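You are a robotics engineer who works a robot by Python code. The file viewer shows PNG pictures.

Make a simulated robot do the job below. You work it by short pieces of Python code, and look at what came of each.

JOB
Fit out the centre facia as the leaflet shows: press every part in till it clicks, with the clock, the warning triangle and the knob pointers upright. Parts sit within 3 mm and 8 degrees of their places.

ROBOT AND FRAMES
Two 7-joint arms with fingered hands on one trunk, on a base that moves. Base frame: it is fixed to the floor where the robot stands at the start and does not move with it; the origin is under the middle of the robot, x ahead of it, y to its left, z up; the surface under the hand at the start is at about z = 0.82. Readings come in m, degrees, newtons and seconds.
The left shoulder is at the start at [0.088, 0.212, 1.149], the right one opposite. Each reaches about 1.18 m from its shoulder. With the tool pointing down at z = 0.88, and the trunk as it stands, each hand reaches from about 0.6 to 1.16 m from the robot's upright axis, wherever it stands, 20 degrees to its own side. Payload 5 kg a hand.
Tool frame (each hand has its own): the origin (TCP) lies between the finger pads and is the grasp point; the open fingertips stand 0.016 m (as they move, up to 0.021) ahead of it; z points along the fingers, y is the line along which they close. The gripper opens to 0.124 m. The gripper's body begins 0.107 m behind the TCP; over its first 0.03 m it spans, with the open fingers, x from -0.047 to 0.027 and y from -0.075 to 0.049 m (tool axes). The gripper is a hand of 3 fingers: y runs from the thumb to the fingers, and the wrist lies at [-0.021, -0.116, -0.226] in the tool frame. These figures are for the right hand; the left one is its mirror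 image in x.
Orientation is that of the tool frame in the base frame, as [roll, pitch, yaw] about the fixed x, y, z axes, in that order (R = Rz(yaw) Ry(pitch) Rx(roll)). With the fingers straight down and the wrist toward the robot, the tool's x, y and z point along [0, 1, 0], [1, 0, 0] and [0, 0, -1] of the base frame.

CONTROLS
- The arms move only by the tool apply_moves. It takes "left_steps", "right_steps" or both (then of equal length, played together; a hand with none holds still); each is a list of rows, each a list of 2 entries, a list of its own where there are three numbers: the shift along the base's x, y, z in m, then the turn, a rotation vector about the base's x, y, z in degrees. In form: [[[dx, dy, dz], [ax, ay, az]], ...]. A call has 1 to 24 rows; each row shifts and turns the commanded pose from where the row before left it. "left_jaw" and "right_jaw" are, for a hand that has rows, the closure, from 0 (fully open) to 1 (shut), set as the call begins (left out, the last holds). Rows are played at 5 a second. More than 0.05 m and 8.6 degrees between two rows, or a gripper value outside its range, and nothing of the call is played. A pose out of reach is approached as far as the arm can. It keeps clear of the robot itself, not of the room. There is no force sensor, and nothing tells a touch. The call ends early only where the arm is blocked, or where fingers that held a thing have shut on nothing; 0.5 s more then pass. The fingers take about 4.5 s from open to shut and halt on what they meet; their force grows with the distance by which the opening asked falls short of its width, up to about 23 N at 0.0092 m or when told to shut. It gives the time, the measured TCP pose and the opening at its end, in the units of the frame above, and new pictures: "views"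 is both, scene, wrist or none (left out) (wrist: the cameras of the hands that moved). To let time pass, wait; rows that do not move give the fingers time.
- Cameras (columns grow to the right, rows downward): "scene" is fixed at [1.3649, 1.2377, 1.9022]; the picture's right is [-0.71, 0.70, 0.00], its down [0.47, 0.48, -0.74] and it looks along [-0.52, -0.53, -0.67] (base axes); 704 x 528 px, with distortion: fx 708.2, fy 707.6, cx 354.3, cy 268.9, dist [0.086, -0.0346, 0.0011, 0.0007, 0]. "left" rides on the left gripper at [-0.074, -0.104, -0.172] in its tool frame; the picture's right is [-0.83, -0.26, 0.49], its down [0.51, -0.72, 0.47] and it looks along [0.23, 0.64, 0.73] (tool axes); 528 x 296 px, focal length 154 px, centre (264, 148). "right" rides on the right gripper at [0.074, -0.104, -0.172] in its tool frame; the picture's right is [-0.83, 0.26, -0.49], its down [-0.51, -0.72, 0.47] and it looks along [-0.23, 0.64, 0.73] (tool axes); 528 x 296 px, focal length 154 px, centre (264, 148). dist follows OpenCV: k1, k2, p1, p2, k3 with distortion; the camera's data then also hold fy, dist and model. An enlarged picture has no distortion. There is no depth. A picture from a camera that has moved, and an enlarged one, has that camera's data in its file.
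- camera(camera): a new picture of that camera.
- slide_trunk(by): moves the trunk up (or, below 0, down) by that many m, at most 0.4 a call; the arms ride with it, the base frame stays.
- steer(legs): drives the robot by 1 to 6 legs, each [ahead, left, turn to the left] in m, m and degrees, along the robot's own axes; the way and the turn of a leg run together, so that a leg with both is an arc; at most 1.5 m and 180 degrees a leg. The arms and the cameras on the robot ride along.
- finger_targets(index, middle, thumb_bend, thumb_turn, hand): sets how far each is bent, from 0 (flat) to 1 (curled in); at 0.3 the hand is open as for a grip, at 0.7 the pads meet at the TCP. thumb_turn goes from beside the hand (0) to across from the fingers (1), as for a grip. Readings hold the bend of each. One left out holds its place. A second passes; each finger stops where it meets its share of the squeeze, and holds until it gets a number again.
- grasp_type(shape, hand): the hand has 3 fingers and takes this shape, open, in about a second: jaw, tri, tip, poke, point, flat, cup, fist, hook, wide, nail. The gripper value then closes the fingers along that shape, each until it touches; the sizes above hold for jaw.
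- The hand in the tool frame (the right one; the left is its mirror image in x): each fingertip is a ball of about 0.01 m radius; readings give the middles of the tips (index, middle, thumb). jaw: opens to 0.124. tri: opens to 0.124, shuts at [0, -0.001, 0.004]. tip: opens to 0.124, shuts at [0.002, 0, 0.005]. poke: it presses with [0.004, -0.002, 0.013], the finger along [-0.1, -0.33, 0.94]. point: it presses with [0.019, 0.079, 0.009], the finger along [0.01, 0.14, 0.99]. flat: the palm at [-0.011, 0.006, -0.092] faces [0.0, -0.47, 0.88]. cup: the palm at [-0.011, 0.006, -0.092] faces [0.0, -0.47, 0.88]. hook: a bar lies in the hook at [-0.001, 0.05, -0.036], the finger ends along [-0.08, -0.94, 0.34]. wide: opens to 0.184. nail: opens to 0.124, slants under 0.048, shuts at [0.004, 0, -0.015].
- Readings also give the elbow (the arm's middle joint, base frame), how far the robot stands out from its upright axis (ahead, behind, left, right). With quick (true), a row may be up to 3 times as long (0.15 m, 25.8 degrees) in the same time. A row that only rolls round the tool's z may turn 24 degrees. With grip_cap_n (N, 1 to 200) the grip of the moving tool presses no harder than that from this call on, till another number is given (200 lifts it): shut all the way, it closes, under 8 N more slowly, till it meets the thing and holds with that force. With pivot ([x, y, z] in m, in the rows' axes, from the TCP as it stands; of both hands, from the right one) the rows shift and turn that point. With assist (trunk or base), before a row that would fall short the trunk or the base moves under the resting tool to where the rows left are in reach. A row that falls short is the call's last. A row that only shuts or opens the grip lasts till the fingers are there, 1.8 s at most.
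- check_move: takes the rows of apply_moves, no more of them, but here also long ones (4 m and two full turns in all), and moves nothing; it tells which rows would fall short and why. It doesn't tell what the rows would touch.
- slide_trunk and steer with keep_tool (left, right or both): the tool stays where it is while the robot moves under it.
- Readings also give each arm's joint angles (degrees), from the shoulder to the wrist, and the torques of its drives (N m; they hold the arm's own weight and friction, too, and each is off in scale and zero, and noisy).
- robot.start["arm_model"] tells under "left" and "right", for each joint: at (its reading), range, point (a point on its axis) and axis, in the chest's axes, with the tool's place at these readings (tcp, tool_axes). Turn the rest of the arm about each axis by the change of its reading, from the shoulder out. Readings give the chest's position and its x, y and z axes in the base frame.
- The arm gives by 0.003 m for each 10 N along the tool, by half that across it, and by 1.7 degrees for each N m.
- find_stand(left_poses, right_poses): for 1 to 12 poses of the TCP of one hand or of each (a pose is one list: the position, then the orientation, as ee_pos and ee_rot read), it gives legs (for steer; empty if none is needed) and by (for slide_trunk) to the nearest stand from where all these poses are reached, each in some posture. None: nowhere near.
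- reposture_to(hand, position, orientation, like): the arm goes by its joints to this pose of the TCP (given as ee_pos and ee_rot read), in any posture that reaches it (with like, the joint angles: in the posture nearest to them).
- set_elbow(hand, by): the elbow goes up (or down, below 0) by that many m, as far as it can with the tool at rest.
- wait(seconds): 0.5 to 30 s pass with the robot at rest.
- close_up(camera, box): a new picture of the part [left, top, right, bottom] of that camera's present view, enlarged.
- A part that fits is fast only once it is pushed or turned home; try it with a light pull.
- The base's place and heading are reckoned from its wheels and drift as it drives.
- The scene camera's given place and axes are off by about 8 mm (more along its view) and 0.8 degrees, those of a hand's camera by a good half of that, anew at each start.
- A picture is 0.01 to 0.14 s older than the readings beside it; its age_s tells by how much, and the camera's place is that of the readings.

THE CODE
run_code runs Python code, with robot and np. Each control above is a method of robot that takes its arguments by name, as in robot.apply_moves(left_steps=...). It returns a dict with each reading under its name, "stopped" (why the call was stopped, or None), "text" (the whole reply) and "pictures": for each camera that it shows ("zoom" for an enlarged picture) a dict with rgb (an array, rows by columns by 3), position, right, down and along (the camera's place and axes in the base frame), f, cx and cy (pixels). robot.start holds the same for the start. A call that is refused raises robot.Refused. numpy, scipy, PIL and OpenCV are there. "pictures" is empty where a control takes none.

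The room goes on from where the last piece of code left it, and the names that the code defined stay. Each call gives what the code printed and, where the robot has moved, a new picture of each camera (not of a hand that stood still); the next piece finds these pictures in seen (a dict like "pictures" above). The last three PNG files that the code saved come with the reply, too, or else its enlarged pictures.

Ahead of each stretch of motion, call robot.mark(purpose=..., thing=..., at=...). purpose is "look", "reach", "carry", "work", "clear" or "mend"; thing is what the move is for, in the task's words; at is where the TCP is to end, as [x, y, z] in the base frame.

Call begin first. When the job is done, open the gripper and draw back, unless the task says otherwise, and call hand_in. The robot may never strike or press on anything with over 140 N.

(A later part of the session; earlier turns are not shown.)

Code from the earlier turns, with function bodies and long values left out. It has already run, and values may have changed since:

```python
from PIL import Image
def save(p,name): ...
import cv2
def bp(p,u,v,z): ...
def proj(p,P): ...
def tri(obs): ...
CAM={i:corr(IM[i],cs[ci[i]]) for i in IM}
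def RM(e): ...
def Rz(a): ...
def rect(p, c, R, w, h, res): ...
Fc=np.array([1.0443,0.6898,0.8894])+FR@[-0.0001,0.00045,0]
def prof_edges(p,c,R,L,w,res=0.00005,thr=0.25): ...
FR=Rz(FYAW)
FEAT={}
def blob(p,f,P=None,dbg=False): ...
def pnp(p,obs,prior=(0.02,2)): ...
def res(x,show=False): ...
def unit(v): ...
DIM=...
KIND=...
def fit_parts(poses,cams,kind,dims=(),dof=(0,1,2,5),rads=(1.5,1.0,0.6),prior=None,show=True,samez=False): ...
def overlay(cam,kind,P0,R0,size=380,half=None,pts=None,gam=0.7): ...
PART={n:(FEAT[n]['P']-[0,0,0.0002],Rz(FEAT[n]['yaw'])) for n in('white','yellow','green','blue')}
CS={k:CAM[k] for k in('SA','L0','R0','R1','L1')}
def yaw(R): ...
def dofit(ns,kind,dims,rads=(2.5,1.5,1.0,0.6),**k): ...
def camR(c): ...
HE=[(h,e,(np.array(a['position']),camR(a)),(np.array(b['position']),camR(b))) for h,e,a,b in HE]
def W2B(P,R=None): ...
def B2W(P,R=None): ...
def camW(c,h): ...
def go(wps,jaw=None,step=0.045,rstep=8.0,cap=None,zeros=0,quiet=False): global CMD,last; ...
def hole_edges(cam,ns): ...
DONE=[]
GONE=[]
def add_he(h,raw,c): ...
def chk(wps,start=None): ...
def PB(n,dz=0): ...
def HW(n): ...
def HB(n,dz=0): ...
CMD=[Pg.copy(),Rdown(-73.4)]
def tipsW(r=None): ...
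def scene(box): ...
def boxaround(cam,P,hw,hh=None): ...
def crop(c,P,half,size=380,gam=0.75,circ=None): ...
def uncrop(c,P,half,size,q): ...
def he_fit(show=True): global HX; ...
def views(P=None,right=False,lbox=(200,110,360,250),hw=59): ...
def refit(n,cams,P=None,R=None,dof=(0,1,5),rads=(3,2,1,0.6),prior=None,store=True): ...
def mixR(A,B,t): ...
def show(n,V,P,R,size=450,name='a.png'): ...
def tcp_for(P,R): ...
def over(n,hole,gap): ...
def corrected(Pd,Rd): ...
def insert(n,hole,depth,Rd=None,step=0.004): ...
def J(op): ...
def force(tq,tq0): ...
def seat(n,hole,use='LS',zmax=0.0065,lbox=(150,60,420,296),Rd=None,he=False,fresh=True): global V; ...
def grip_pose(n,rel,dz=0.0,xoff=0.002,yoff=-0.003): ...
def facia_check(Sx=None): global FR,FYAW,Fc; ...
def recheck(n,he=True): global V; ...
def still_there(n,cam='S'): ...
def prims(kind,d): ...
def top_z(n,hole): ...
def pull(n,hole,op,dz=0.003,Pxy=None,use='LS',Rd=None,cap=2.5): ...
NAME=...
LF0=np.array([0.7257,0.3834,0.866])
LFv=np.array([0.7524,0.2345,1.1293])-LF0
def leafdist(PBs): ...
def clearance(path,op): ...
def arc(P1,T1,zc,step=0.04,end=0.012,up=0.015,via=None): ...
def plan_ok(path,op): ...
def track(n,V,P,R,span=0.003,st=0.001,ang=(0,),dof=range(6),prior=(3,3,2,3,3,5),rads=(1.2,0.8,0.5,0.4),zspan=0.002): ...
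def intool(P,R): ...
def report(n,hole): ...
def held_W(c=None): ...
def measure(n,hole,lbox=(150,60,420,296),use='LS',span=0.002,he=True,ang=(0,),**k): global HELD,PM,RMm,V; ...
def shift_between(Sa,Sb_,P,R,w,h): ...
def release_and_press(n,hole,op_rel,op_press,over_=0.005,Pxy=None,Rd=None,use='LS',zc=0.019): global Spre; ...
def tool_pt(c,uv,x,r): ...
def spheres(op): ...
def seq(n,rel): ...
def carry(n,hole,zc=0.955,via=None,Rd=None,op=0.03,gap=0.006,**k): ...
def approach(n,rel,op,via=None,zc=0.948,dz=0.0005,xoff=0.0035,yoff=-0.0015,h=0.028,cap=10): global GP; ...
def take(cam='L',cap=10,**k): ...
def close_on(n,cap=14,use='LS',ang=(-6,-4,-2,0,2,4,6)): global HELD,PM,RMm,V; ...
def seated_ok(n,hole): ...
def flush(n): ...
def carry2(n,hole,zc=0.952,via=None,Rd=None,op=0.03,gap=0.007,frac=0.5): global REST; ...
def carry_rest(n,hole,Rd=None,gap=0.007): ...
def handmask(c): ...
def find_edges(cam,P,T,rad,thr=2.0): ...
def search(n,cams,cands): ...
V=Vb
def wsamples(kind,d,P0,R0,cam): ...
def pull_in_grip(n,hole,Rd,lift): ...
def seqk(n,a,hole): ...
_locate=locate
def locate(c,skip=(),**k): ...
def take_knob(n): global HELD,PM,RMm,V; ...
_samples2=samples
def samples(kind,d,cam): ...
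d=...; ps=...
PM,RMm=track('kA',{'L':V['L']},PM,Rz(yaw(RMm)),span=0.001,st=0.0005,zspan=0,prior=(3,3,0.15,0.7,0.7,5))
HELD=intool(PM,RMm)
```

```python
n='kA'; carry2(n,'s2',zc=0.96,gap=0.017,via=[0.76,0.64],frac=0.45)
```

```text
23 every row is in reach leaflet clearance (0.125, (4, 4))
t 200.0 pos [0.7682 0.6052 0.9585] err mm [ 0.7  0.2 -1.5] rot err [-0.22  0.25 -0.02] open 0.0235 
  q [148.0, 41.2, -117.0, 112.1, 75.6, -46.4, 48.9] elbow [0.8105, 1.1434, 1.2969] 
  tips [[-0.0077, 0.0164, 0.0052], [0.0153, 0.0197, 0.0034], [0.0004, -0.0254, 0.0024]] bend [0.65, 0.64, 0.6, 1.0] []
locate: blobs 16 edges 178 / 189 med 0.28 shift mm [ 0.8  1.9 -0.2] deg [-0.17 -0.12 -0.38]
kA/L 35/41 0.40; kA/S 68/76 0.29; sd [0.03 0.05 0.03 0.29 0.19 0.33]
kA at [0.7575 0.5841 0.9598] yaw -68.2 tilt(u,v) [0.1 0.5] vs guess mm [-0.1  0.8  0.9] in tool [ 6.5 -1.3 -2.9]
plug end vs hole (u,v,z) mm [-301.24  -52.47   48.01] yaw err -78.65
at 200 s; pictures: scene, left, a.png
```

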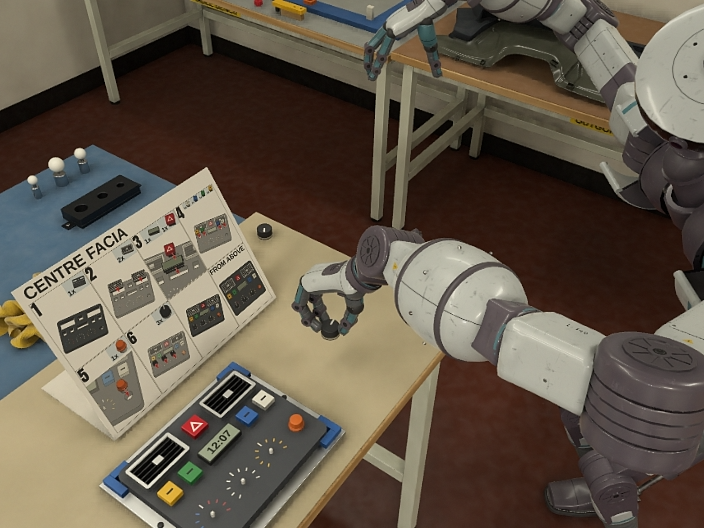

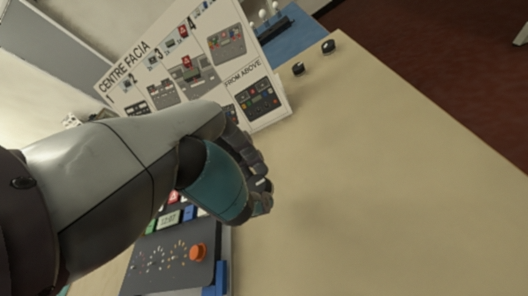

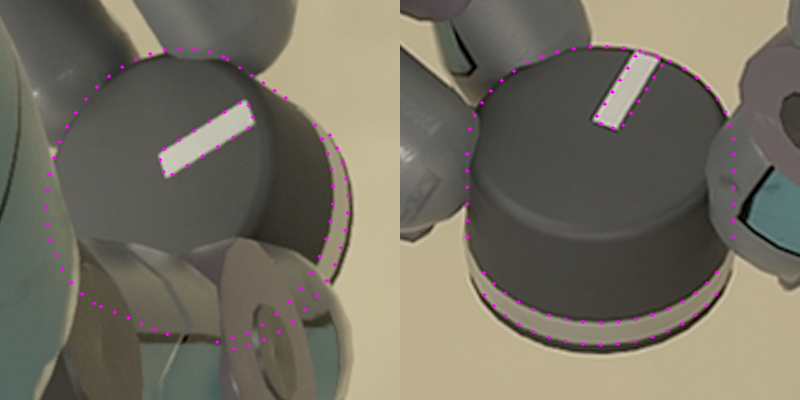

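```python
HE.pop(); he_fit(False)
carry_rest(n,'s2',gap=0.017); measure(n,'s2',ang=(-4,-2,0,2,4))
```

```text
t 203.1 pos [1.0565 0.7136 0.9241] err mm [-0.1  0.4 -1.8] rot err [-0.07 -0.21 -0.36] open 0.0242 
  q [141.6, 40.4, -119.3, 85.9, 68.1, -76.4, 96.6] elbow [0.821, 1.1278, 1.2565] 
  tips [[-0.0099, 0.0166, 0.0046], [0.0163, 0.0199, 0.005], [0.0004, -0.0254, 0.0024]] bend [0.66, 0.63, 0.61, 1.0] []
locate: blobs 18 edges 362 / 432 med 0.55 shift mm [-1.3  0.2  1.4] deg [-0.15 -0.01  0.  ]
kA/L 40/43 0.16; kA/S 53/61 0.31; sd [0.05 0.03 0.03 0.16 0.28 0.31]
kA at [1.0428 0.6908 0.925 ] yaw 10.7 tilt(u,v) [0.6 1.3] vs guess mm [-0.3  0.2 -0.3] in tool [ 6.7 -1.5 -2.6]
plug end vs hole (u,v,z) mm [-1.57  0.55 13.26] yaw err 0.28
at 203 s; pictures: scene, left, a.png
```

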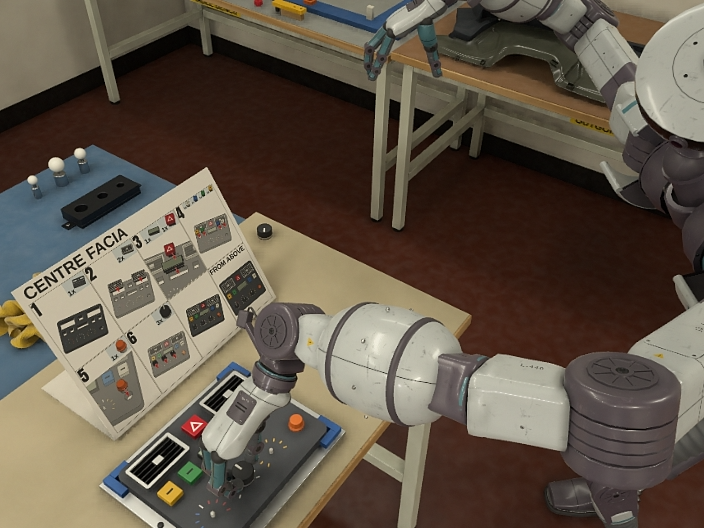

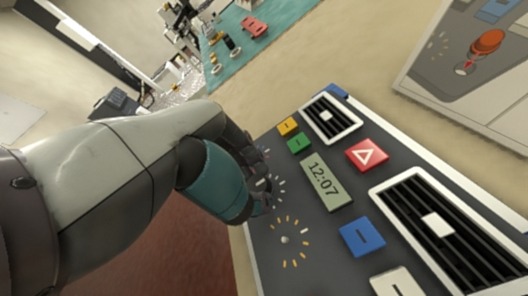

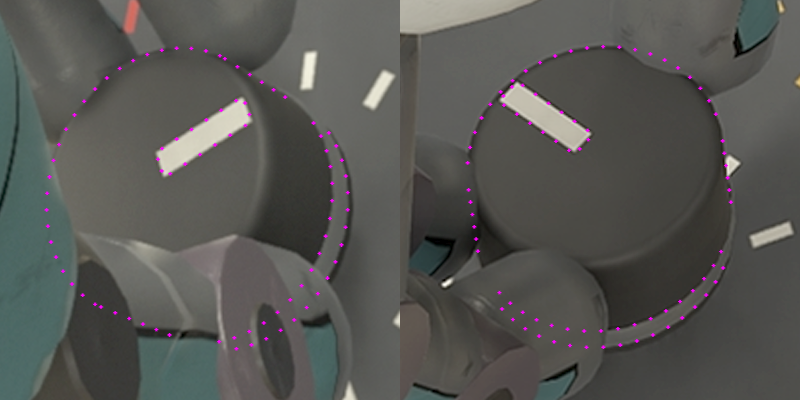

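```python
def knob_on(n,hole,**k):
    P1,T1=corrected(over(n,hole,0.012),FR); go([(P1,T1),(P1-[0,0,0.008],T1,0.003)]); measure(n,hole,span=0.001,zspan=0.001,**k)
knob_on(n,'s2')
```

```text
t 204.2 pos [1.0583 0.713  0.9149] err mm [ 0.3  0.5 -1.6] rot err [-0.02  0.23 -0.08] open 0.0243 
  q [140.8, 39.5, -119.5, 84.7, 68.0, -76.9, 96.0] elbow [0.8229, 1.1227, 1.2535] 
  tips [[-0.0099, 0.0166, 0.0046], [0.0155, 0.0198, 0.004], [0.0004, -0.0254, 0.0024]] bend [0.66, 0.64, 0.61, 1.0] []
locate: blobs 14 edges 340 / 422 med 0.57 shift mm [-0.1 -0.2  0.5] deg [-0.12 -0.07 -0.06]
kA/L 39/40 0.18; kA/S 57/61 0.39; sd [0.05 0.03 0.03 0.17 0.33 0.36]
kA at [1.0446 0.6893 0.9163] yaw 10.6 tilt(u,v) [ 0.3 -1.1] vs guess mm [-0.1 -0.1  0.1] in tool [ 6.6 -1.6 -2.7]
plug end vs hole (u,v,z) mm [ 0.1  -0.33  4.58] yaw err 0.17
at 204 s; pictures: scene, left, a.png
```

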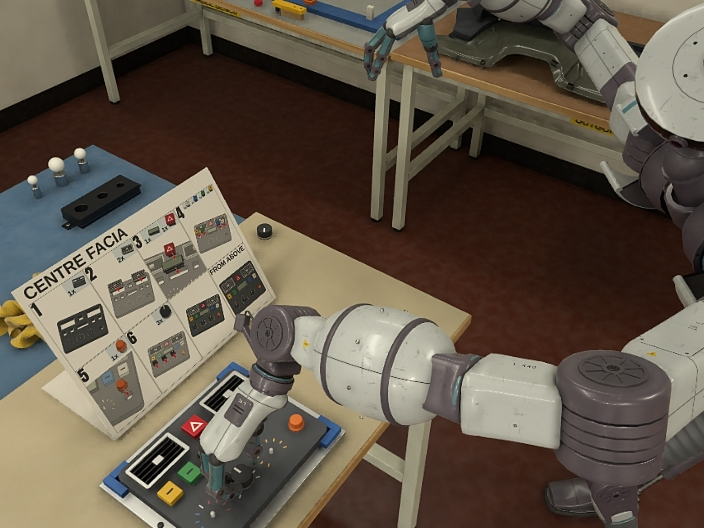

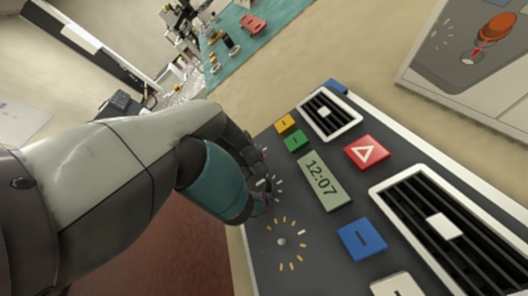

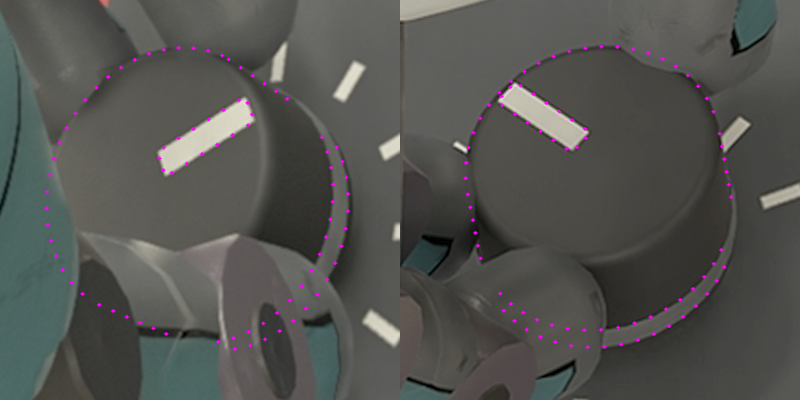

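```python
def knob_home(n,hole,use='LS'):
    gap=(PM[2]-DIM['knob']['H']*1e-3-Fc[2])
    robot.mark(purpose='work',thing=NAME[n],at=(CMD[0]-[0,0,gap+0.001]).tolist())
    go([(CMD[0]-[0,0,gap+0.0055],CMD[1],0.0034)])
    seat(n,hole,use=use); print((intool(*PART[n])[0]*1e3).round(1))
knob_home(n,'s2')
```

```text
t 205.2 pos [1.0574 0.7131 0.9097] err mm [-0.6  0.6  3.3] rot err [-0.11  0.12 -0.08] open 0.0245 
  q [140.2, 39.5, -119.3, 84.6, 67.5, -76.6, 96.3] elbow [0.8222, 1.1223, 1.2481] 
  tips [[-0.0083, 0.0176, 0.0038], [0.0151, 0.0199, 0.0038], [0.0004, -0.0254, 0.0024]] bend [0.66, 0.64, 0.6, 1.0] []
locate: blobs 14 edges 333 / 418 med 0.55 shift mm [-0.6 -1.9 -1. ] deg [-0.07  0.02 -0.03]
kA/L 36/41 0.14; kA/S 55/62 0.32; sd [0.05 0.03 0.03 0.15 0.3  0.31]
kA seat (u,v,z) mm [ 0.04  0.03 -0.14] yaw err 0.2 tilt [0.9 0.3]
[ 7.1 -1.5 -3.3]
at 205 s; pictures: scene, left, a.png
```

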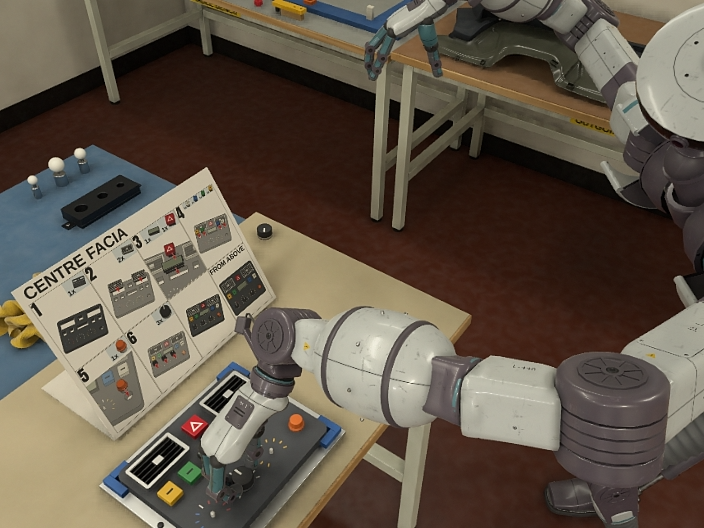

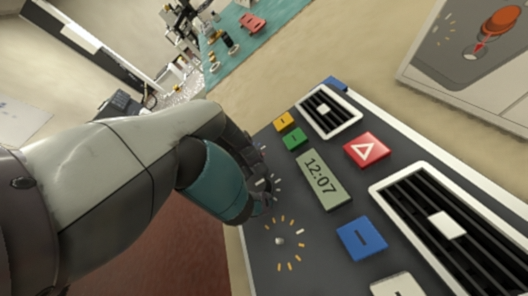

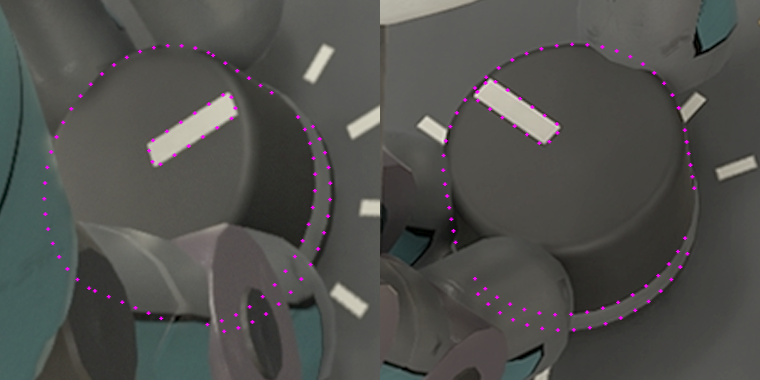

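```python
Spress=V['S']; pull_in_grip(n,'s2',FR,0.008)
shift_between(Spress,V['S'],HW('s2')+FR@[0,-0.007,0.0223],FR,0.004,0.008)
```

```text
t 206.6 pos [1.0566 0.7129 0.9116] err mm [-1.4  0.4 -2.8] rot err [-0.02  0.23 -0.08] open 0.0244 
  q [140.4, 39.7, -119.1, 84.8, 67.6, -77.0, 96.1] elbow [0.8224, 1.1209, 1.2504] 
  tips [[-0.0086, 0.019, 0.0043], [0.0154, 0.02, 0.0044], [0.0002, -0.0274, 0.0037]] bend [0.65, 0.62, 0.61, 1.0] []
locate: blobs 14 edges 331 / 414 med 0.55 shift mm [-0.5 -0.1 -0.3] deg [-0.1  -0.03 -0.07]
kA/L 42/47 0.17; kA/S 58/67 0.39; sd [0.05 0.03 0.03 0.17 0.33 0.33]
kA seat (u,v,z) mm [ 0.03  0.06 -0.13] yaw err 0.2 tilt [0.6 0.5]
[ 7.  -1.7 -1.3]
patch moved: dz -0.00 mm, across 0.00, match 1.00
at 207 s; pictures: scene, a.png
```

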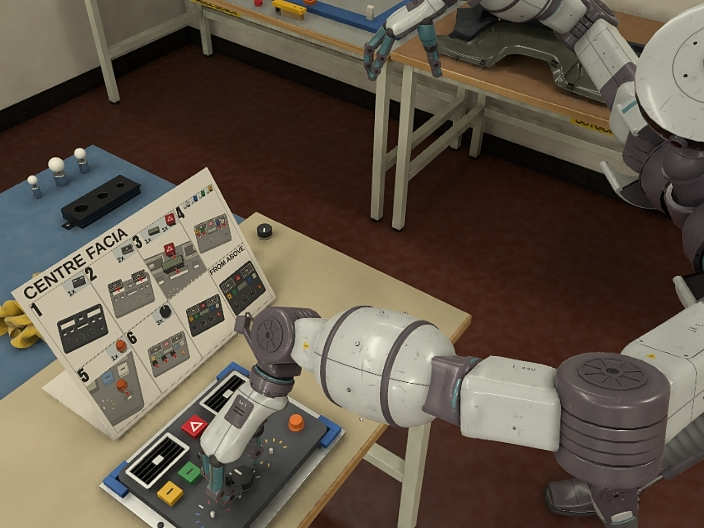

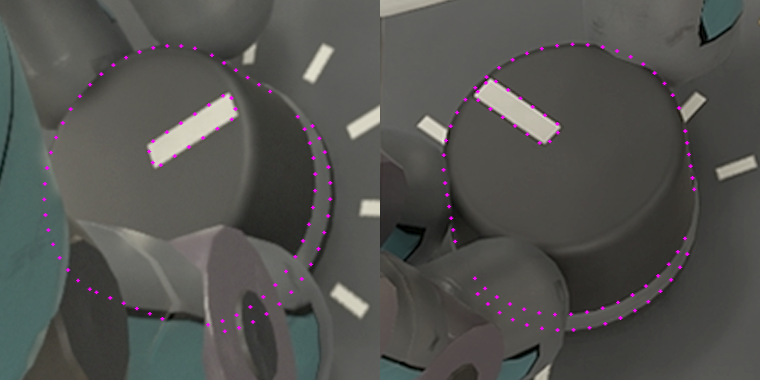

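```python
DONE.append('kA'); PART['kA']=(HW('s2')+[0,0,0.0222],FR); GONE+=['t0_%d'%a for a in range(-120,121,30)]
Pg,Tg=grip_pose('kB',-22-yaw(PART['kB'][1]))
for via in([0.55,0.62],[0.58,0.66],[0.52,0.66]):
    path=arc(Pg+[0,0,0.027],Tg,0.955,step=0.044,end=0.02,up=0.008,via=via); print(via,len(path),clearance(path,0.05))
print(chk(seqk('kB',-22,'s1')))
```

```text
[0.55, 0.62] 22 (0.051, (17, 6))
[0.58, 0.66] 22 (0.045, (16, 6))
[0.52, 0.66] 23 (0.057, (18, 6))
(8, 'every row is in reach')
at 207 s; pictures: scene
```

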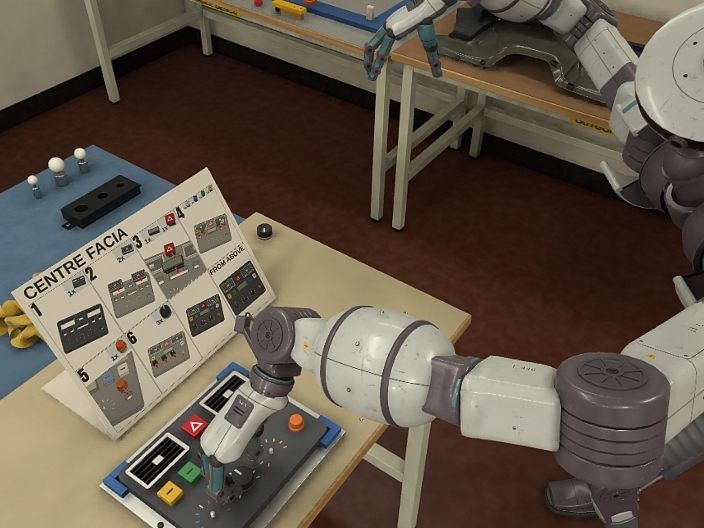

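```python
n='kB'; approach(n,-22-yaw(PART[n][1]),0.050,zc=0.955,dz=0.0,xoff=0.005,yoff=-0.001,h=0.027,cap=14,via=[0.58,0.64]); HE.pop(); he_fit(False)
```

```text
23 every row is in reach leaflet clearance (0.046, (16, 6))
t 211.4 pos [0.6314 0.2281 0.9091] err mm [-0.7 -0.3 -2.5] rot err [-0.02  0.22 -0.25] open 0.0461 
  q [123.1, -15.5, -92.7, 49.5, 55.2, -83.7, 85.2] elbow [0.6017, 0.7321, 1.1487] 
  tips [[-0.0093, 0.0351, 0.0053], [0.0161, 0.0344, 0.0053], [0.0006, -0.0346, 0.0043]] bend [0.54, 0.54, 0.55, 1.0] []
facia shift mm/deg [ 0.22 -0.22 -0.12] 16
locate: blobs 1 edges 85 / 94 med 0.21 shift mm [-0.6  1.2 -0.6] deg [ 0.16 -0.07 -0.3 ]
kB/L 71/72 0.18; kB/S 105/106 0.22; sd [0.01 0.02 0.28]
kB [0.6107 0.2047 0.8832] 139.2 moved mm [-0. -0.  0.] deg [0.  0.  0.1]
in tool [ 4.2  0.3 23.2]
at 211 s; pictures: scene, left, a.png
```

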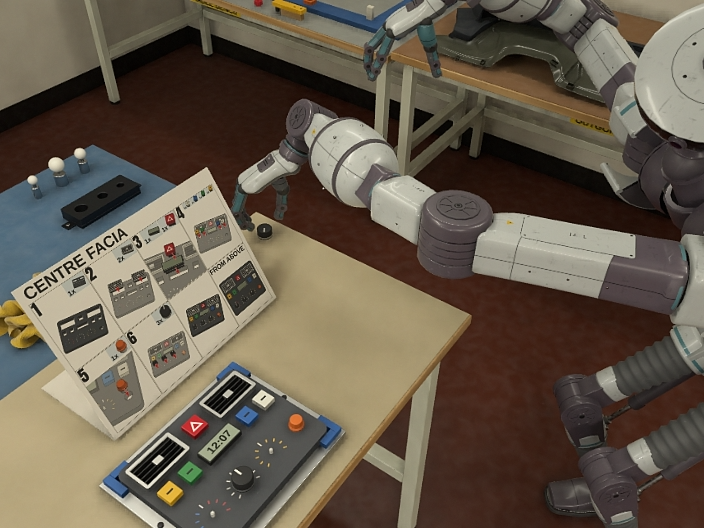

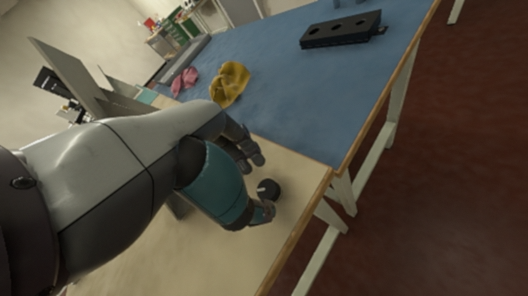

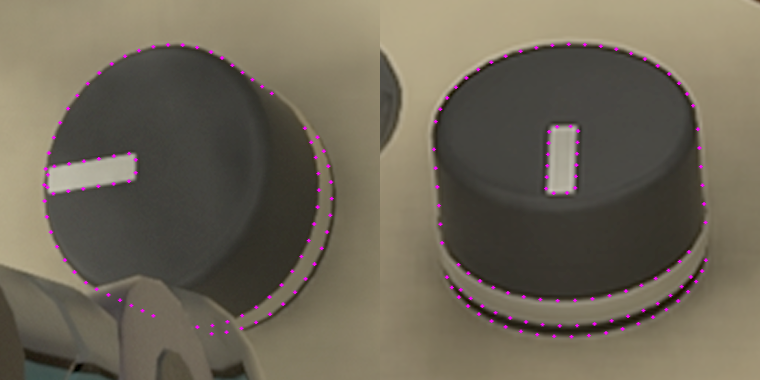

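```python
take_knob(n)
PM,RMm=track(n,V,PM,RMm,span=0.002,zspan=0.002,ang=(-3,0,3)); show(n,V,PM,RMm,size=380); HELD=intool(PM,RMm)
```

```text
t 212.4 pos [0.6309 0.2273 0.8831] err mm [-1.2 -1.1 -1.5] rot err [-0.11  0.26 -0.25] open 0.0461 
  q [121.1, -15.6, -93.3, 49.2, 53.7, -82.6, 85.9] elbow [0.5986, 0.7265, 1.1319] 
  tips [[-0.0093, 0.0351, 0.0053], [0.0161, 0.0344, 0.0053], [0.0006, -0.0346, 0.0043]] bend [0.54, 0.54, 0.55, 1.0] []
kB/L 65/66 0.18; sd [0.08 0.04 0.11 0.2  0.22 0.35]
kB at [0.6115 0.2035 0.883 ] yaw 139.5 tilt(u,v) [ 0.1 -0.2] vs guess mm [ 0.8 -1.2 -0.2] in tool [ 4.1  0.5 -2.8]
t 214.1 pos [0.6309 0.2276 0.8835] err mm [-1.2 -0.8 -1.1] rot err [-0.15  0.17 -0.25] open 0.0232 
  q [121.1, -15.6, -93.3, 49.2, 53.7, -82.6, 86.0] elbow [0.5986, 0.7265, 1.1319] 
  tips [[-0.0087, 0.0202, 0.0041], [0.016, 0.021, 0.0052], [-0.0006, -0.0238, 0.0036]] bend [0.63, 0.62, 0.62, 1.0] []
kB/L 37/37 0.20; sd [0.12 0.07 0.16 0.35 0.47 0.43]
kB at [0.6118 0.2039 0.8832] yaw 140.4 tilt(u,v) [ 1.3 -0.1] vs guess mm [0.3 0.4 0.2] in tool [ 4.3  0.8 -2.5]
kB/L 37/37 0.14; kB/S 52/79 0.56; sd [0.05 0.05 0.03 0.28 0.33 0.41]
kB at [0.6115 0.2039 0.8836] yaw 140.1 tilt(u,v) [1.4 0.2] vs guess mm [-0.3  0.1  0.4] in tool [ 4.3  0.5 -2.9]
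at 214 s; pictures: scene, left, a.png
```

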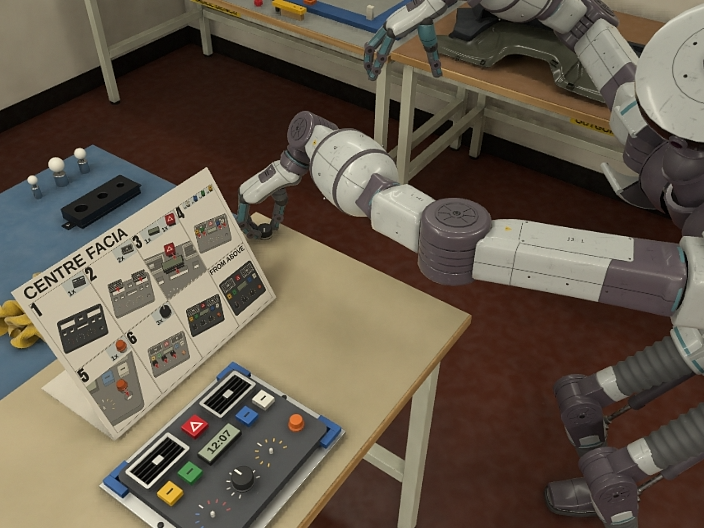

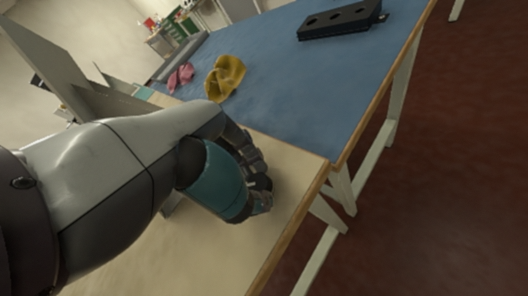

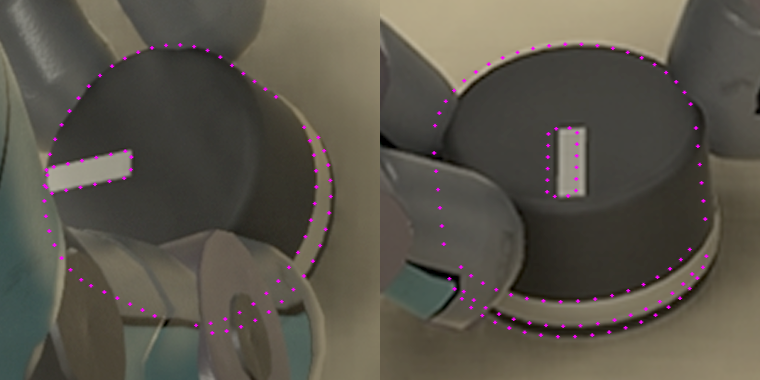

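```python
P1,T1=tcp_for(over(n,'s1',0.017),FR); path=arc(P1,T1,0.962,step=0.044,via=[0.60,0.68])
if plan_ok(path,0.03):
    k=[i for i,(P,T) in enumerate(path) if (yaw(T)-90)<-84][0]+1
    robot.mark(purpose='carry',thing=NAME[n],at=(P1-[0,0,0.017]).tolist())
    go(path[:k]); REST=path[k:]; measure(n,'s1',lbox=(60,60,420,296),ang=(-4,-2,0,2,4),he=False)
```

```text
23 every row is in reach leaflet clearance (0.049, (4, 6))
t 216.8 pos [0.7004 0.5675 0.9617] err mm [ 0.8  0.1 -0.3] rot err [-0.12 -0.18 -0.14] open 0.0229 
  q [125.1, 40.2, -88.2, 112.1, 73.8, -58.8, 31.3] elbow [0.8302, 1.1147, 1.1645] 
  tips [[-0.0092, 0.0195, 0.0054], [0.0147, 0.0211, 0.0051], [-0.0006, -0.0238, 0.0036]] bend [0.63, 0.63, 0.62, 1.0] []
locate: blobs 1 edges 435 / 493 med 0.38 shift mm [-1.3  2.8 -1.3] deg [-0.4  -0.25  0.06]
kB/L 23/38 0.70; kB/S 68/74 0.23; sd [0.04 0.06 0.04 0.31 0.18 0.37]
kB at [0.6853 0.5437 0.9616] yaw 80.0 tilt(u,v) [1.8 2.4] vs guess mm [-0.1 -0.3 -0.5] in tool [ 4.1  0.8 -2.4]
plug end vs hole (u,v,z) mm [-312.53  -79.95   49.88] yaw err 69.6
at 217 s; pictures: scene, left, a.png
```

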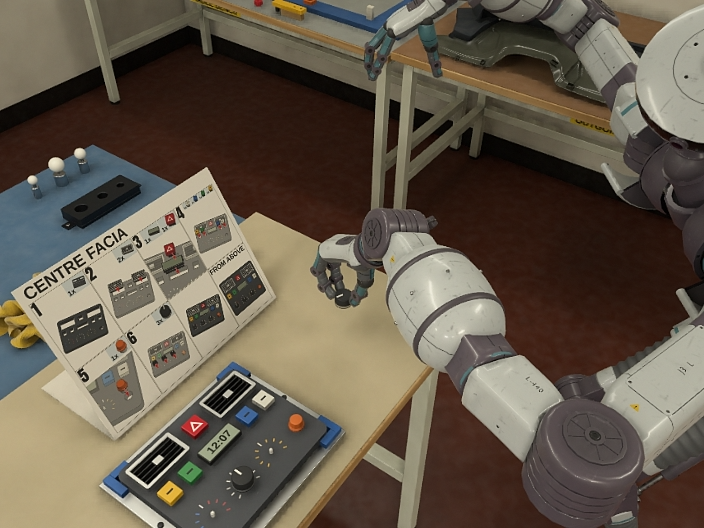

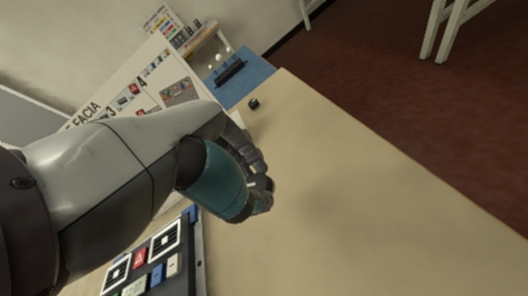

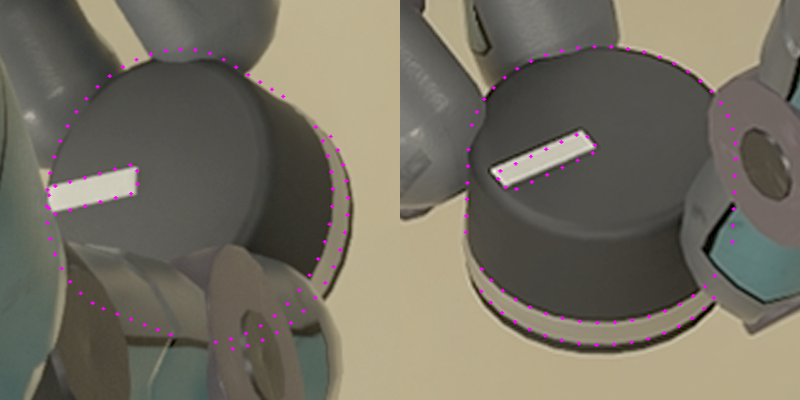

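```python
def twoview(n,P,R):
    PS,RS=track(n,{'S':V['S']},P,R,span=0.002,st=0.0005,zspan=0,ang=(-2,0,2),prior=(3,3,0.1,3,3,5))
    out=[]
    for c in (V['L'],handmask(camW(V['L']['raw'],'left'))):
        Vk=V['L']; V['L']=c
        PL,RL=track(n,{'L':c},P,RS,span=0.003,st=0.0005,zspan=0,ang=(-2,0,2),prior=(3,3,0.1,1,1,5))
        X,e=tri([(V['S'],*proj(V['S'],PS)),(c,*proj(c,PL))]); h=intool(X,mixR(RS,RL,0.3)); print('  combined',X.round(4),e,(h[0]*1e3).round(1)); out.append(h); V['L']=Vk
    return out
hs=twoview(n,PM,RMm)
```

```text
kB/S 69/71 0.20; sd [0.08 0.09 0.1  0.32 0.23 0.46]
kB at [0.6854 0.5436 0.9616] yaw 76.1 tilt(u,v) [1.7 1.7] vs guess mm [ 0.  -0.1  0. ] in tool [ 4.2  0.9 -2.4]
kB/L 33/36 0.24; sd [0.08 0.09 0.1  0.46 0.41 0.46]
kB at [0.6856 0.5442 0.9616] yaw 76.8 tilt(u,v) [2.3 0.5] vs guess mm [0.2 0.5 0. ] in tool [ 4.4  0.3 -2.4]
  combined [0.6856 0.544  0.9619] [0.0003, 0.0003] [ 4.4  0.5 -2.6]
kB/L 33/36 0.28; sd [0.09 0.09 0.1  0.48 0.49 0.49]
kB at [0.6862 0.5423 0.9617] yaw 76.7 tilt(u,v) [2.7 0.1] vs guess mm [ 0.8 -1.4  0. ] in tool [ 4.5  0.5 -2.2]
  combined [0.6856 0.5433 0.9623] [0.0005, 0.0005] [ 4.  -0.5 -2.8]
at 217 s; pictures: none, as the robot has not moved
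```

```python
HELD=(np.array([0.0045,0.0003,-0.0027]),hs[0][1]); HK=HELD
carry_rest(n,'s1',gap=0.017)
measure(n,'s1',use='L',span=0.0005,zspan=0,ang=(-2,0,2),prior=(0.5,0.5,0.1,0.4,0.4,3),lbox=(100,40,480,296))
```

```text
t 219.7 pos [0.9869 0.7103 0.9245] err mm [-0.  -0.  -1.4] rot err [ 0.23 -0.2  -0.12] open 0.0229 
  q [117.2, 39.8, -77.9, 59.9, 118.7, -93.8, -90.3] elbow [0.8335, 1.113, 1.1166] 
  tips [[-0.0092, 0.0195, 0.0054], [0.0152, 0.0201, 0.0047], [-0.0006, -0.0238, 0.0036]] bend [0.63, 0.63, 0.62, 1.0] []
locate: blobs 2 edges 177 / 235 med 0.6 shift mm [-1.6 -1.3  0.6] deg [ 0.6  -0.21  0.14]
kB/L 34/35 0.15; sd [0.07 0.08 0.1  0.3  0.32 0.41]
kB at [0.9772 0.6799 0.9251] yaw 11.2 tilt(u,v) [-0.9 -0.6] vs guess mm [0.1 0.2 0. ] in tool [ 4.4  0.1 -2.7]
plug end vs hole (u,v,z) mm [ 0.18  2.43 13.38] yaw err 0.81
at 220 s; pictures: scene, left, a.png
```

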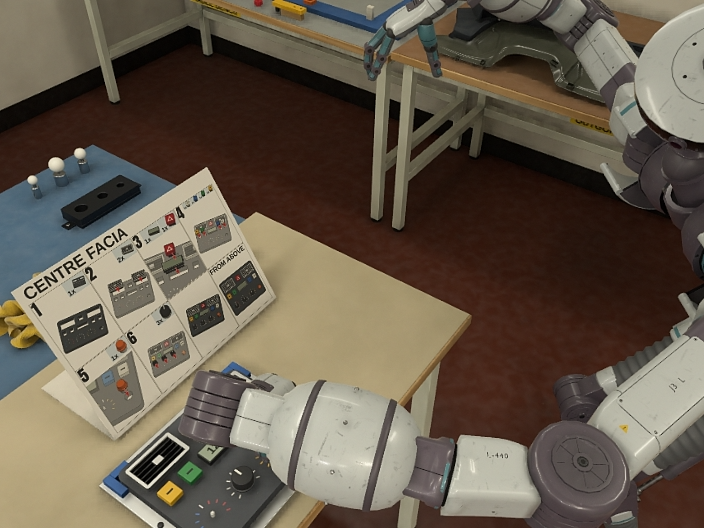

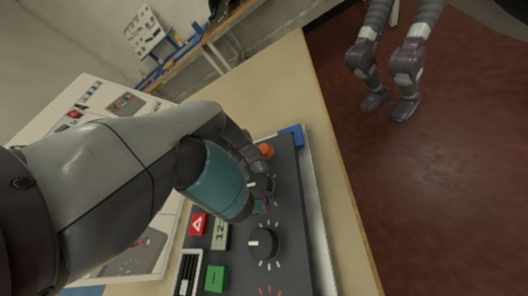

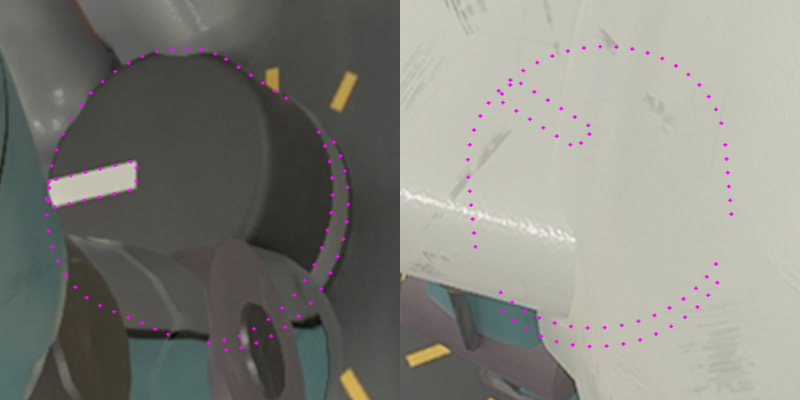

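```python
HE.pop(); he_fit(False)
GONE[:]=[g for g in GONE if not g.startswith('t0_')]
c0=handmask(camW(V['L']['raw'],'left')); c0['raw']=V['L']['raw']
ob={m:blob(V['L'],f) for m,f in FEAT.items() if f['fix']}; ob={m:uv for m,uv in ob.items() if uv is not None and not c0['mask'][int(uv[1]),int(uv[0])]}
print({m:(proj(V['L'],FEAT[m]['P'])-uv).round(1).tolist() for m,uv in ob.items()})
V['L']=locate(c0,skip=(n,),rads=(5,3,2,1.5))
print({m:(proj(V['L'],FEAT[m]['P'])-uv).round(1).tolist() for m,uv in ob.items()})
PM,RMm=held_W(V['L']); report(n,'s1')
im=V['L']['rgb'].copy()
for m,f in FEAT.items():
    if f['fix']: cv2.circle(im,tuple(int(x*16) for x in proj(V['L'],f['P'])),24,(255,0,255),-1,cv2.LINE_AA,4)
for m in DONE:
    P,T,Vv,ID=wsamples(KIND[m],DIM[KIND[m]],*PART[m],V['L'])
    for q in proj(V['L'],P[Vv]): cv2.circle(im,(int(q[0]*16),int(q[1]*16)),16,(0,255,255),-1,cv2.LINE_AA,4)
Image.fromarray((255*(im[550:1536,400:1300]/255.)**0.7).astype(np.uint8)).save('a.png')
```

```text
{'t-1_-120': [-0.3, -0.1], 't-1_120': [0.7, -0.3], 't0_-120': [0.5, 0.6], 't0_-90': [0.1, 0.4], 't0_-60': [1.5, 1.6], 't0_60': [2.7, -2.9], 't0_90': [1.8, -0.8], 't0_120': [2.1, -1.5]}
locate: blobs 8 edges 215 / 256 med 0.43 shift mm [-0.2  0.3 -1.7] deg [0.04 0.17 0.08]
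{'t-1_-120': [-0.5, -1.1], 't-1_120': [0.1, -1.2], 't0_-120': [-0.5, 0.2], 't0_-90': [-0.9, 0.1], 't0_-60': [0.4, 1.5], 't0_60': [0.8, -1.6], 't0_90': [-0.0, 0.7], 't0_120': [0.4, -0.2]}
plug end vs hole (u,v,z) mm [ 0.2   2.08 12.46] yaw err 0.78
at 220 s; pictures: a.png
```

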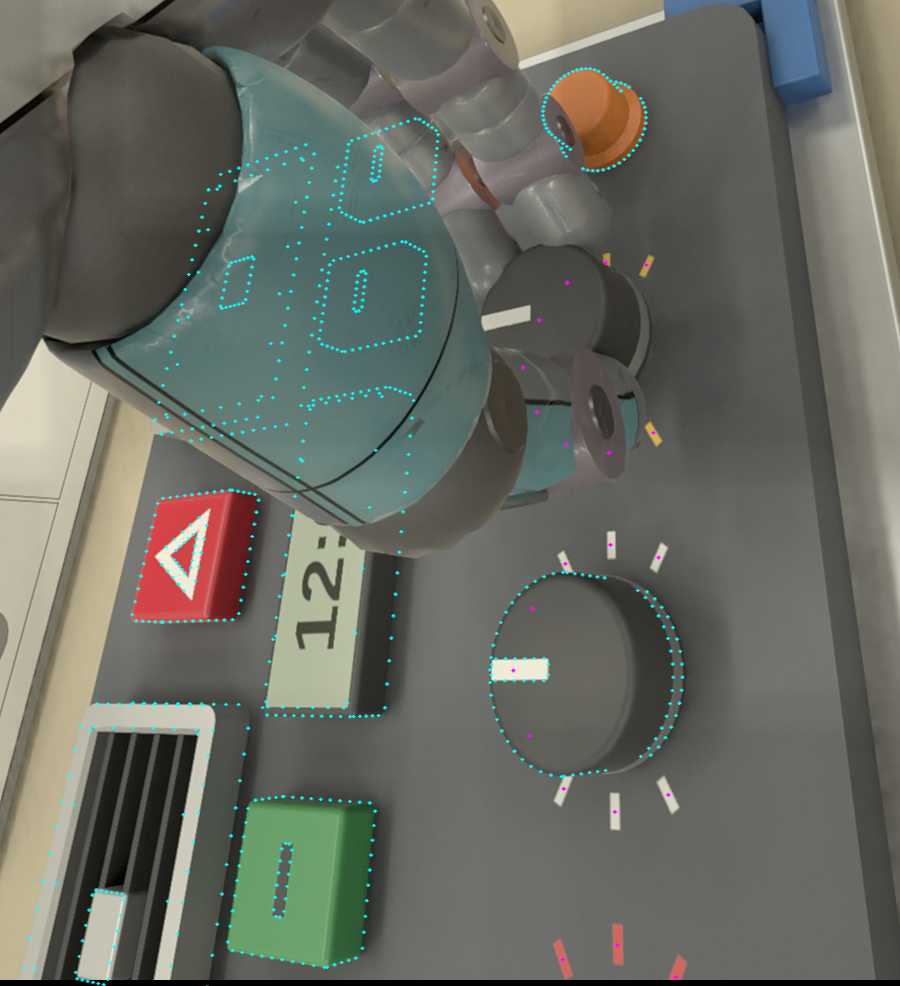

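```python
GONE+=['t0_%d'%a for a in range(-60,61,30)]
P1,T1=corrected(over(n,'s1',0.012),FR); go([(P1,T1),(P1-[0,0,0.008],T1,0.003)])
measure(n,'s1',use='L',span=0.001,zspan=0,he=False,prior=(1,1,0.1,0.6,0.6,3),lbox=(150,100,400,296))
```

```text
t 220.9 pos [0.9865 0.7083 0.9154] err mm [-0.8 -0.1 -2.1] rot err [ 0.18  0.23 -0.18] open 0.0229 
  q [117.2, 39.2, -79.2, 58.7, 119.8, -93.8, -91.9] elbow [0.828, 1.1068, 1.1173] 
  tips [[-0.0081, 0.0215, 0.0043], [0.0151, 0.0198, 0.0046], [-0.0006, -0.0238, 0.0036]] bend [0.63, 0.64, 0.62, 1.0] []
locate: blobs 5 edges 201 / 238 med 0.45 shift mm [ 0.3  0.8 -1.9] deg [-0.29 -0.07  0.04]
kB/L 34/37 0.24; sd [0.08 0.08 0.1  0.33 0.42 0.51]
kB at [0.9774 0.6779 0.9154] yaw 11.9 tilt(u,v) [-0.5  0.9] vs guess mm [0.  0.5 0. ] in tool [ 4.  -0.1 -2.8]
plug end vs hole (u,v,z) mm [-0.16 -0.19  3.64] yaw err 1.47
at 221 s; pictures: scene, left, a.png
```

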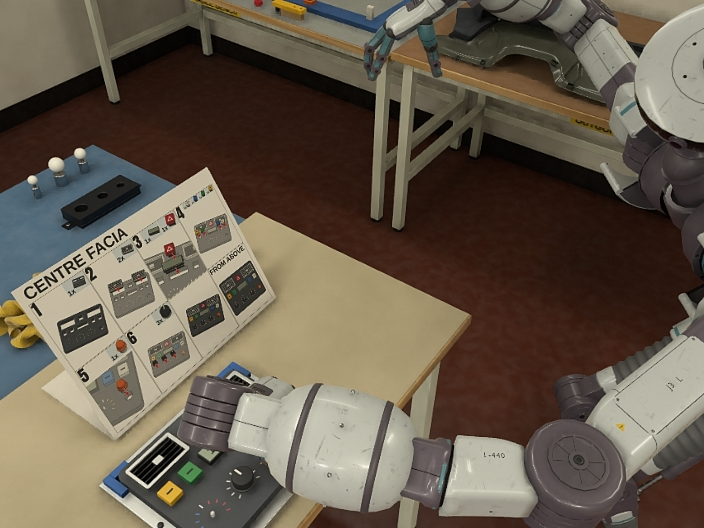

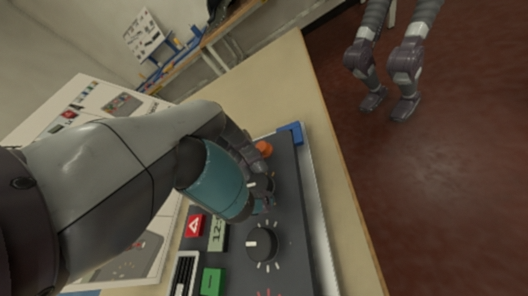

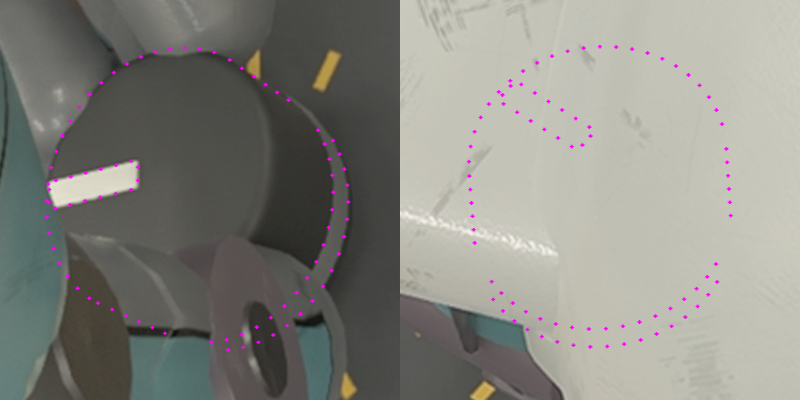

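```python
knob_home(n,'s1',use='L')
if flush(n): pull_in_grip_L=True; robot.mark(purpose='work',thing='knob (light pull)',at=(CMD[0]+[0,0,0.008]).tolist()); go([(CMD[0]+[0,0,0.004],CMD[1],0.002),(CMD[0]+[0,0,0.008],CMD[1],0.0015)],jaw=1.0,cap=2.5); seat(n,'s1',use='L'); print((intool(*PART[n])[0]*1e3).round(1))
```

```text
t 221.7 pos [0.9864 0.709  0.9098] err mm [-0.9  0.6  1.5] rot err [ 0.19  0.01 -0.07] open 0.0229 
  q [116.7, 39.1, -79.0, 58.6, 119.5, -93.5, -92.1] elbow [0.8275, 1.107, 1.1153] 
  tips [[-0.0079, 0.0209, 0.0052], [0.0154, 0.0199, 0.0041], [-0.0006, -0.0238, 0.0036]] bend [0.63, 0.64, 0.62, 1.0] []
locate: blobs 5 edges 202 / 241 med 0.47 shift mm [ 0.9 -0.5  0. ] deg [-0.17 -0.12  0.07]
kB/L 35/36 0.15; sd [0.11 0.16 0.25 0.33 0.47 0.57]
kB seat (u,v,z) mm [0.3  0.21 0.19] yaw err 1.4 tilt [-0.  -0.4]
[ 4.1 -0.8 -3.9]
t 223.2 pos [0.9871 0.709  0.9127] err mm [-0.2  0.6 -3.6] rot err [ 0.23  0.14 -0.07] open 0.0242 
  q [116.8, 39.1, -78.7, 58.7, 119.5, -93.8, -91.8] elbow [0.8275, 1.107, 1.1153] 
  tips [[-0.0081, 0.0221, 0.0049], [0.0152, 0.0213, 0.0047], [-0.0009, -0.0248, 0.0038]] bend [0.62, 0.63, 0.61, 1.0] []
locate: blobs 5 edges 199 / 236 med 0.44 shift mm [ 1.1  0.2 -1.3] deg [-0.24 -0.11 -0.03]
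kB/L 40/42 0.12; sd [0.08 0.12 0.2  0.26 0.35 0.36]
kB seat (u,v,z) mm [0.33 0.32 0.41] yaw err 1.9 tilt [-0.4 -0.1]
[ 3.8 -0.7 -1.8]
at 223 s; pictures: scene, a.png
```

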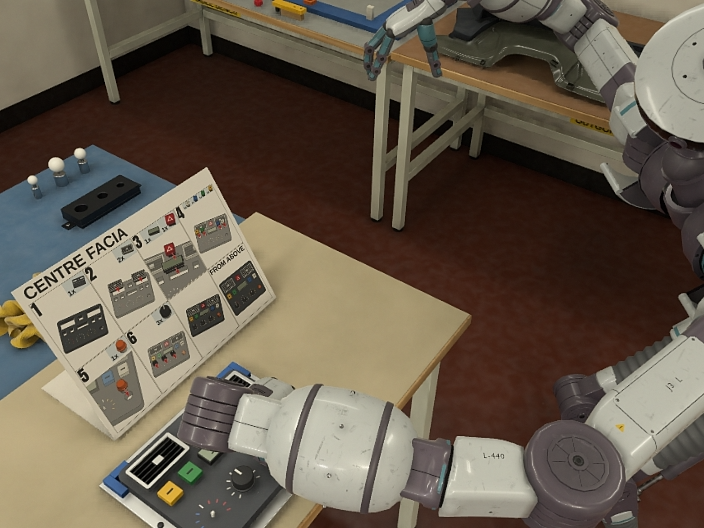

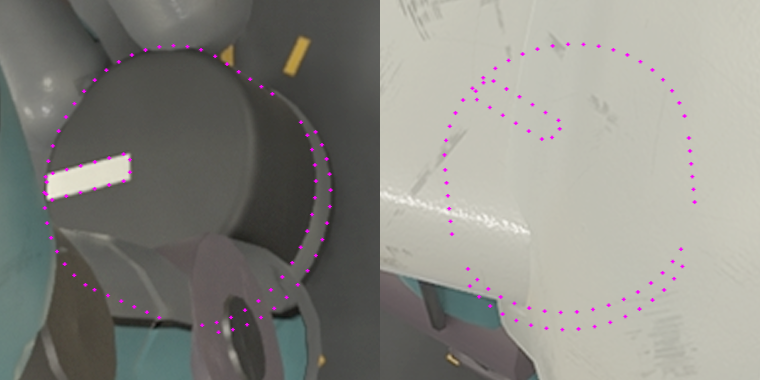

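```python
DONE.append('kB'); PART['kB']=(HW('s1')+[0,0,0.0222],FR@Rz(1.5)); GONE+=['t-1_%d'%a for a in range(-60,61,30)]
n='kC'
def boxpts(lo,hi): return np.array(np.meshgrid(*[np.linspace(a,b,9) for a,b in zip(lo,hi)])).reshape(3,-1).T
BX=boxpts([-0.027,-0.075,-0.137],[0.047,0.049,-0.107])
for a in(-60,-50,-40,-30):
    Pg,Tg=grip_pose(n,a-yaw(PART[n][1]),xoff=0.005,yoff=0.0); print(a,[leafdist(Pg+[0,0,h]+BX@Tg.T).min().round(3) for h in(0,0.015,0.03)],((leafdist(Pg+spheres(0.048)[:,:3]@Tg.T)-spheres(0.048)[:,3])*1e3).round(0))
# gusset behind the sheet
for nm,(u,v) in dict(gus_foot=(1231,856),base_corner=(1195,1013)).items(): X=bp(CAM['R0'],u,v,0.8625); print(nm,(FR.T@(X-PART[n][0])).round(3))
print('edge',(FR.T@(LF0-PART[n][0])).round(3),(FR.T@(LF0+LFv-PART[n][0])).round(3))
```

```text
-60 [0.022, 0.019, 0.017] [138. 124.  95. 142. 126. 130. 112.  90.  64.  30.  16.  34.  52. 139.  51.  78.]
-50 [0.025, 0.021, 0.016] [136. 119. 100. 138. 120. 125. 105.  86.  58.  28.  23.  44.  61. 146.  58.  85.]
-40 [0.025, 0.021, 0.015] [133. 114. 106. 133. 113. 119.  97.  82.  52.  27.  30.  53.  70. 151.  66.  92.]
-30 [0.024, 0.018, 0.013] [129. 109. 112. 127. 106. 113.  88.  78.  46.  25.  36.  62.  78. 154.  72.  99.]
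gus_foot [ 0.143 -0.044 -0.021]
base_corner [ 0.058 -0.056 -0.021]
edge [ 0.056  0.137 -0.017] [ 0.056 -0.014  0.246]
at 223 s; pictures: none, as the robot has not moved
```

```python
GP=dict(n=n,rel=-47-yaw(PART[n][1]),dz=0.0,xoff=0.0045,yoff=-0.0005); Pg,Tg=grip_pose(**GP)
Pst=Pg+Tg@[-0.045,0,-0.027]
path=arc(Pst,Tg,0.958,step=0.044,end=0.02,up=0.008,via=[0.55,0.62])
if plan_ok(path+[(Pg,Tg)],0.052) and clearance(path,0.052)[0]>0.03:
    robot.mark(purpose='reach',thing='knob',at=Pg.tolist())
    go(path,jaw=J(0.052),cap=14); facia_check(); seat('kB','s1',use='S')
    V=views(PART[n][0],right=True); P,R=track(n,{'L':V['L']},*PART[n],span=0.004,zspan=0,prior=(3,3,0.15,0.3,0.3,5)); show(n,{k:V[k] for k in 'LR'},P,R,size=380)
    Rr=robot.close_up(camera='right',box=[100,0,300,112])['pictures']['zoom']; save(Rr,'b.png')
```

```text
22 every row is in reach leaflet clearance (0.025, (21, 10))
t 227.9 pos [0.6805 0.2329 0.9093] err mm [-0.2 -0.2 -2.1] rot err [-0.14  0.14 -0.35] open 0.0478 
  q [124.0, -6.6, -94.4, 55.3, 61.5, -66.6, 61.9] elbow [0.6655, 0.772, 1.1569] 
  tips [[-0.008, 0.0349, 0.0058], [0.016, 0.0342, 0.0047], [0.0001, -0.0356, 0.004]] bend [0.54, 0.54, 0.55, 1.0] []
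facia shift mm/deg [-0.14 -0.34  0.  ] 13
kB/S 83/83 0.25; sd [0.27 0.39 0.71 0.4  0.32 0.57]
kB seat (u,v,z) mm [1.43 1.4  2.83] yaw err 1.4 tilt [0.2 0.3]
kC/L 3/4 0.43; sd [0.21 0.13 0.15 0.3  0.3  4.98]
kC at [0.6922 0.2349 0.8832] yaw -67.1 tilt(u,v) [-0. -0.] vs guess mm [-3.1 -3.2 -0. ] in tool [45.5  0.7 22.9]
at 228 s; pictures: scene, left, a.png, b.png
```

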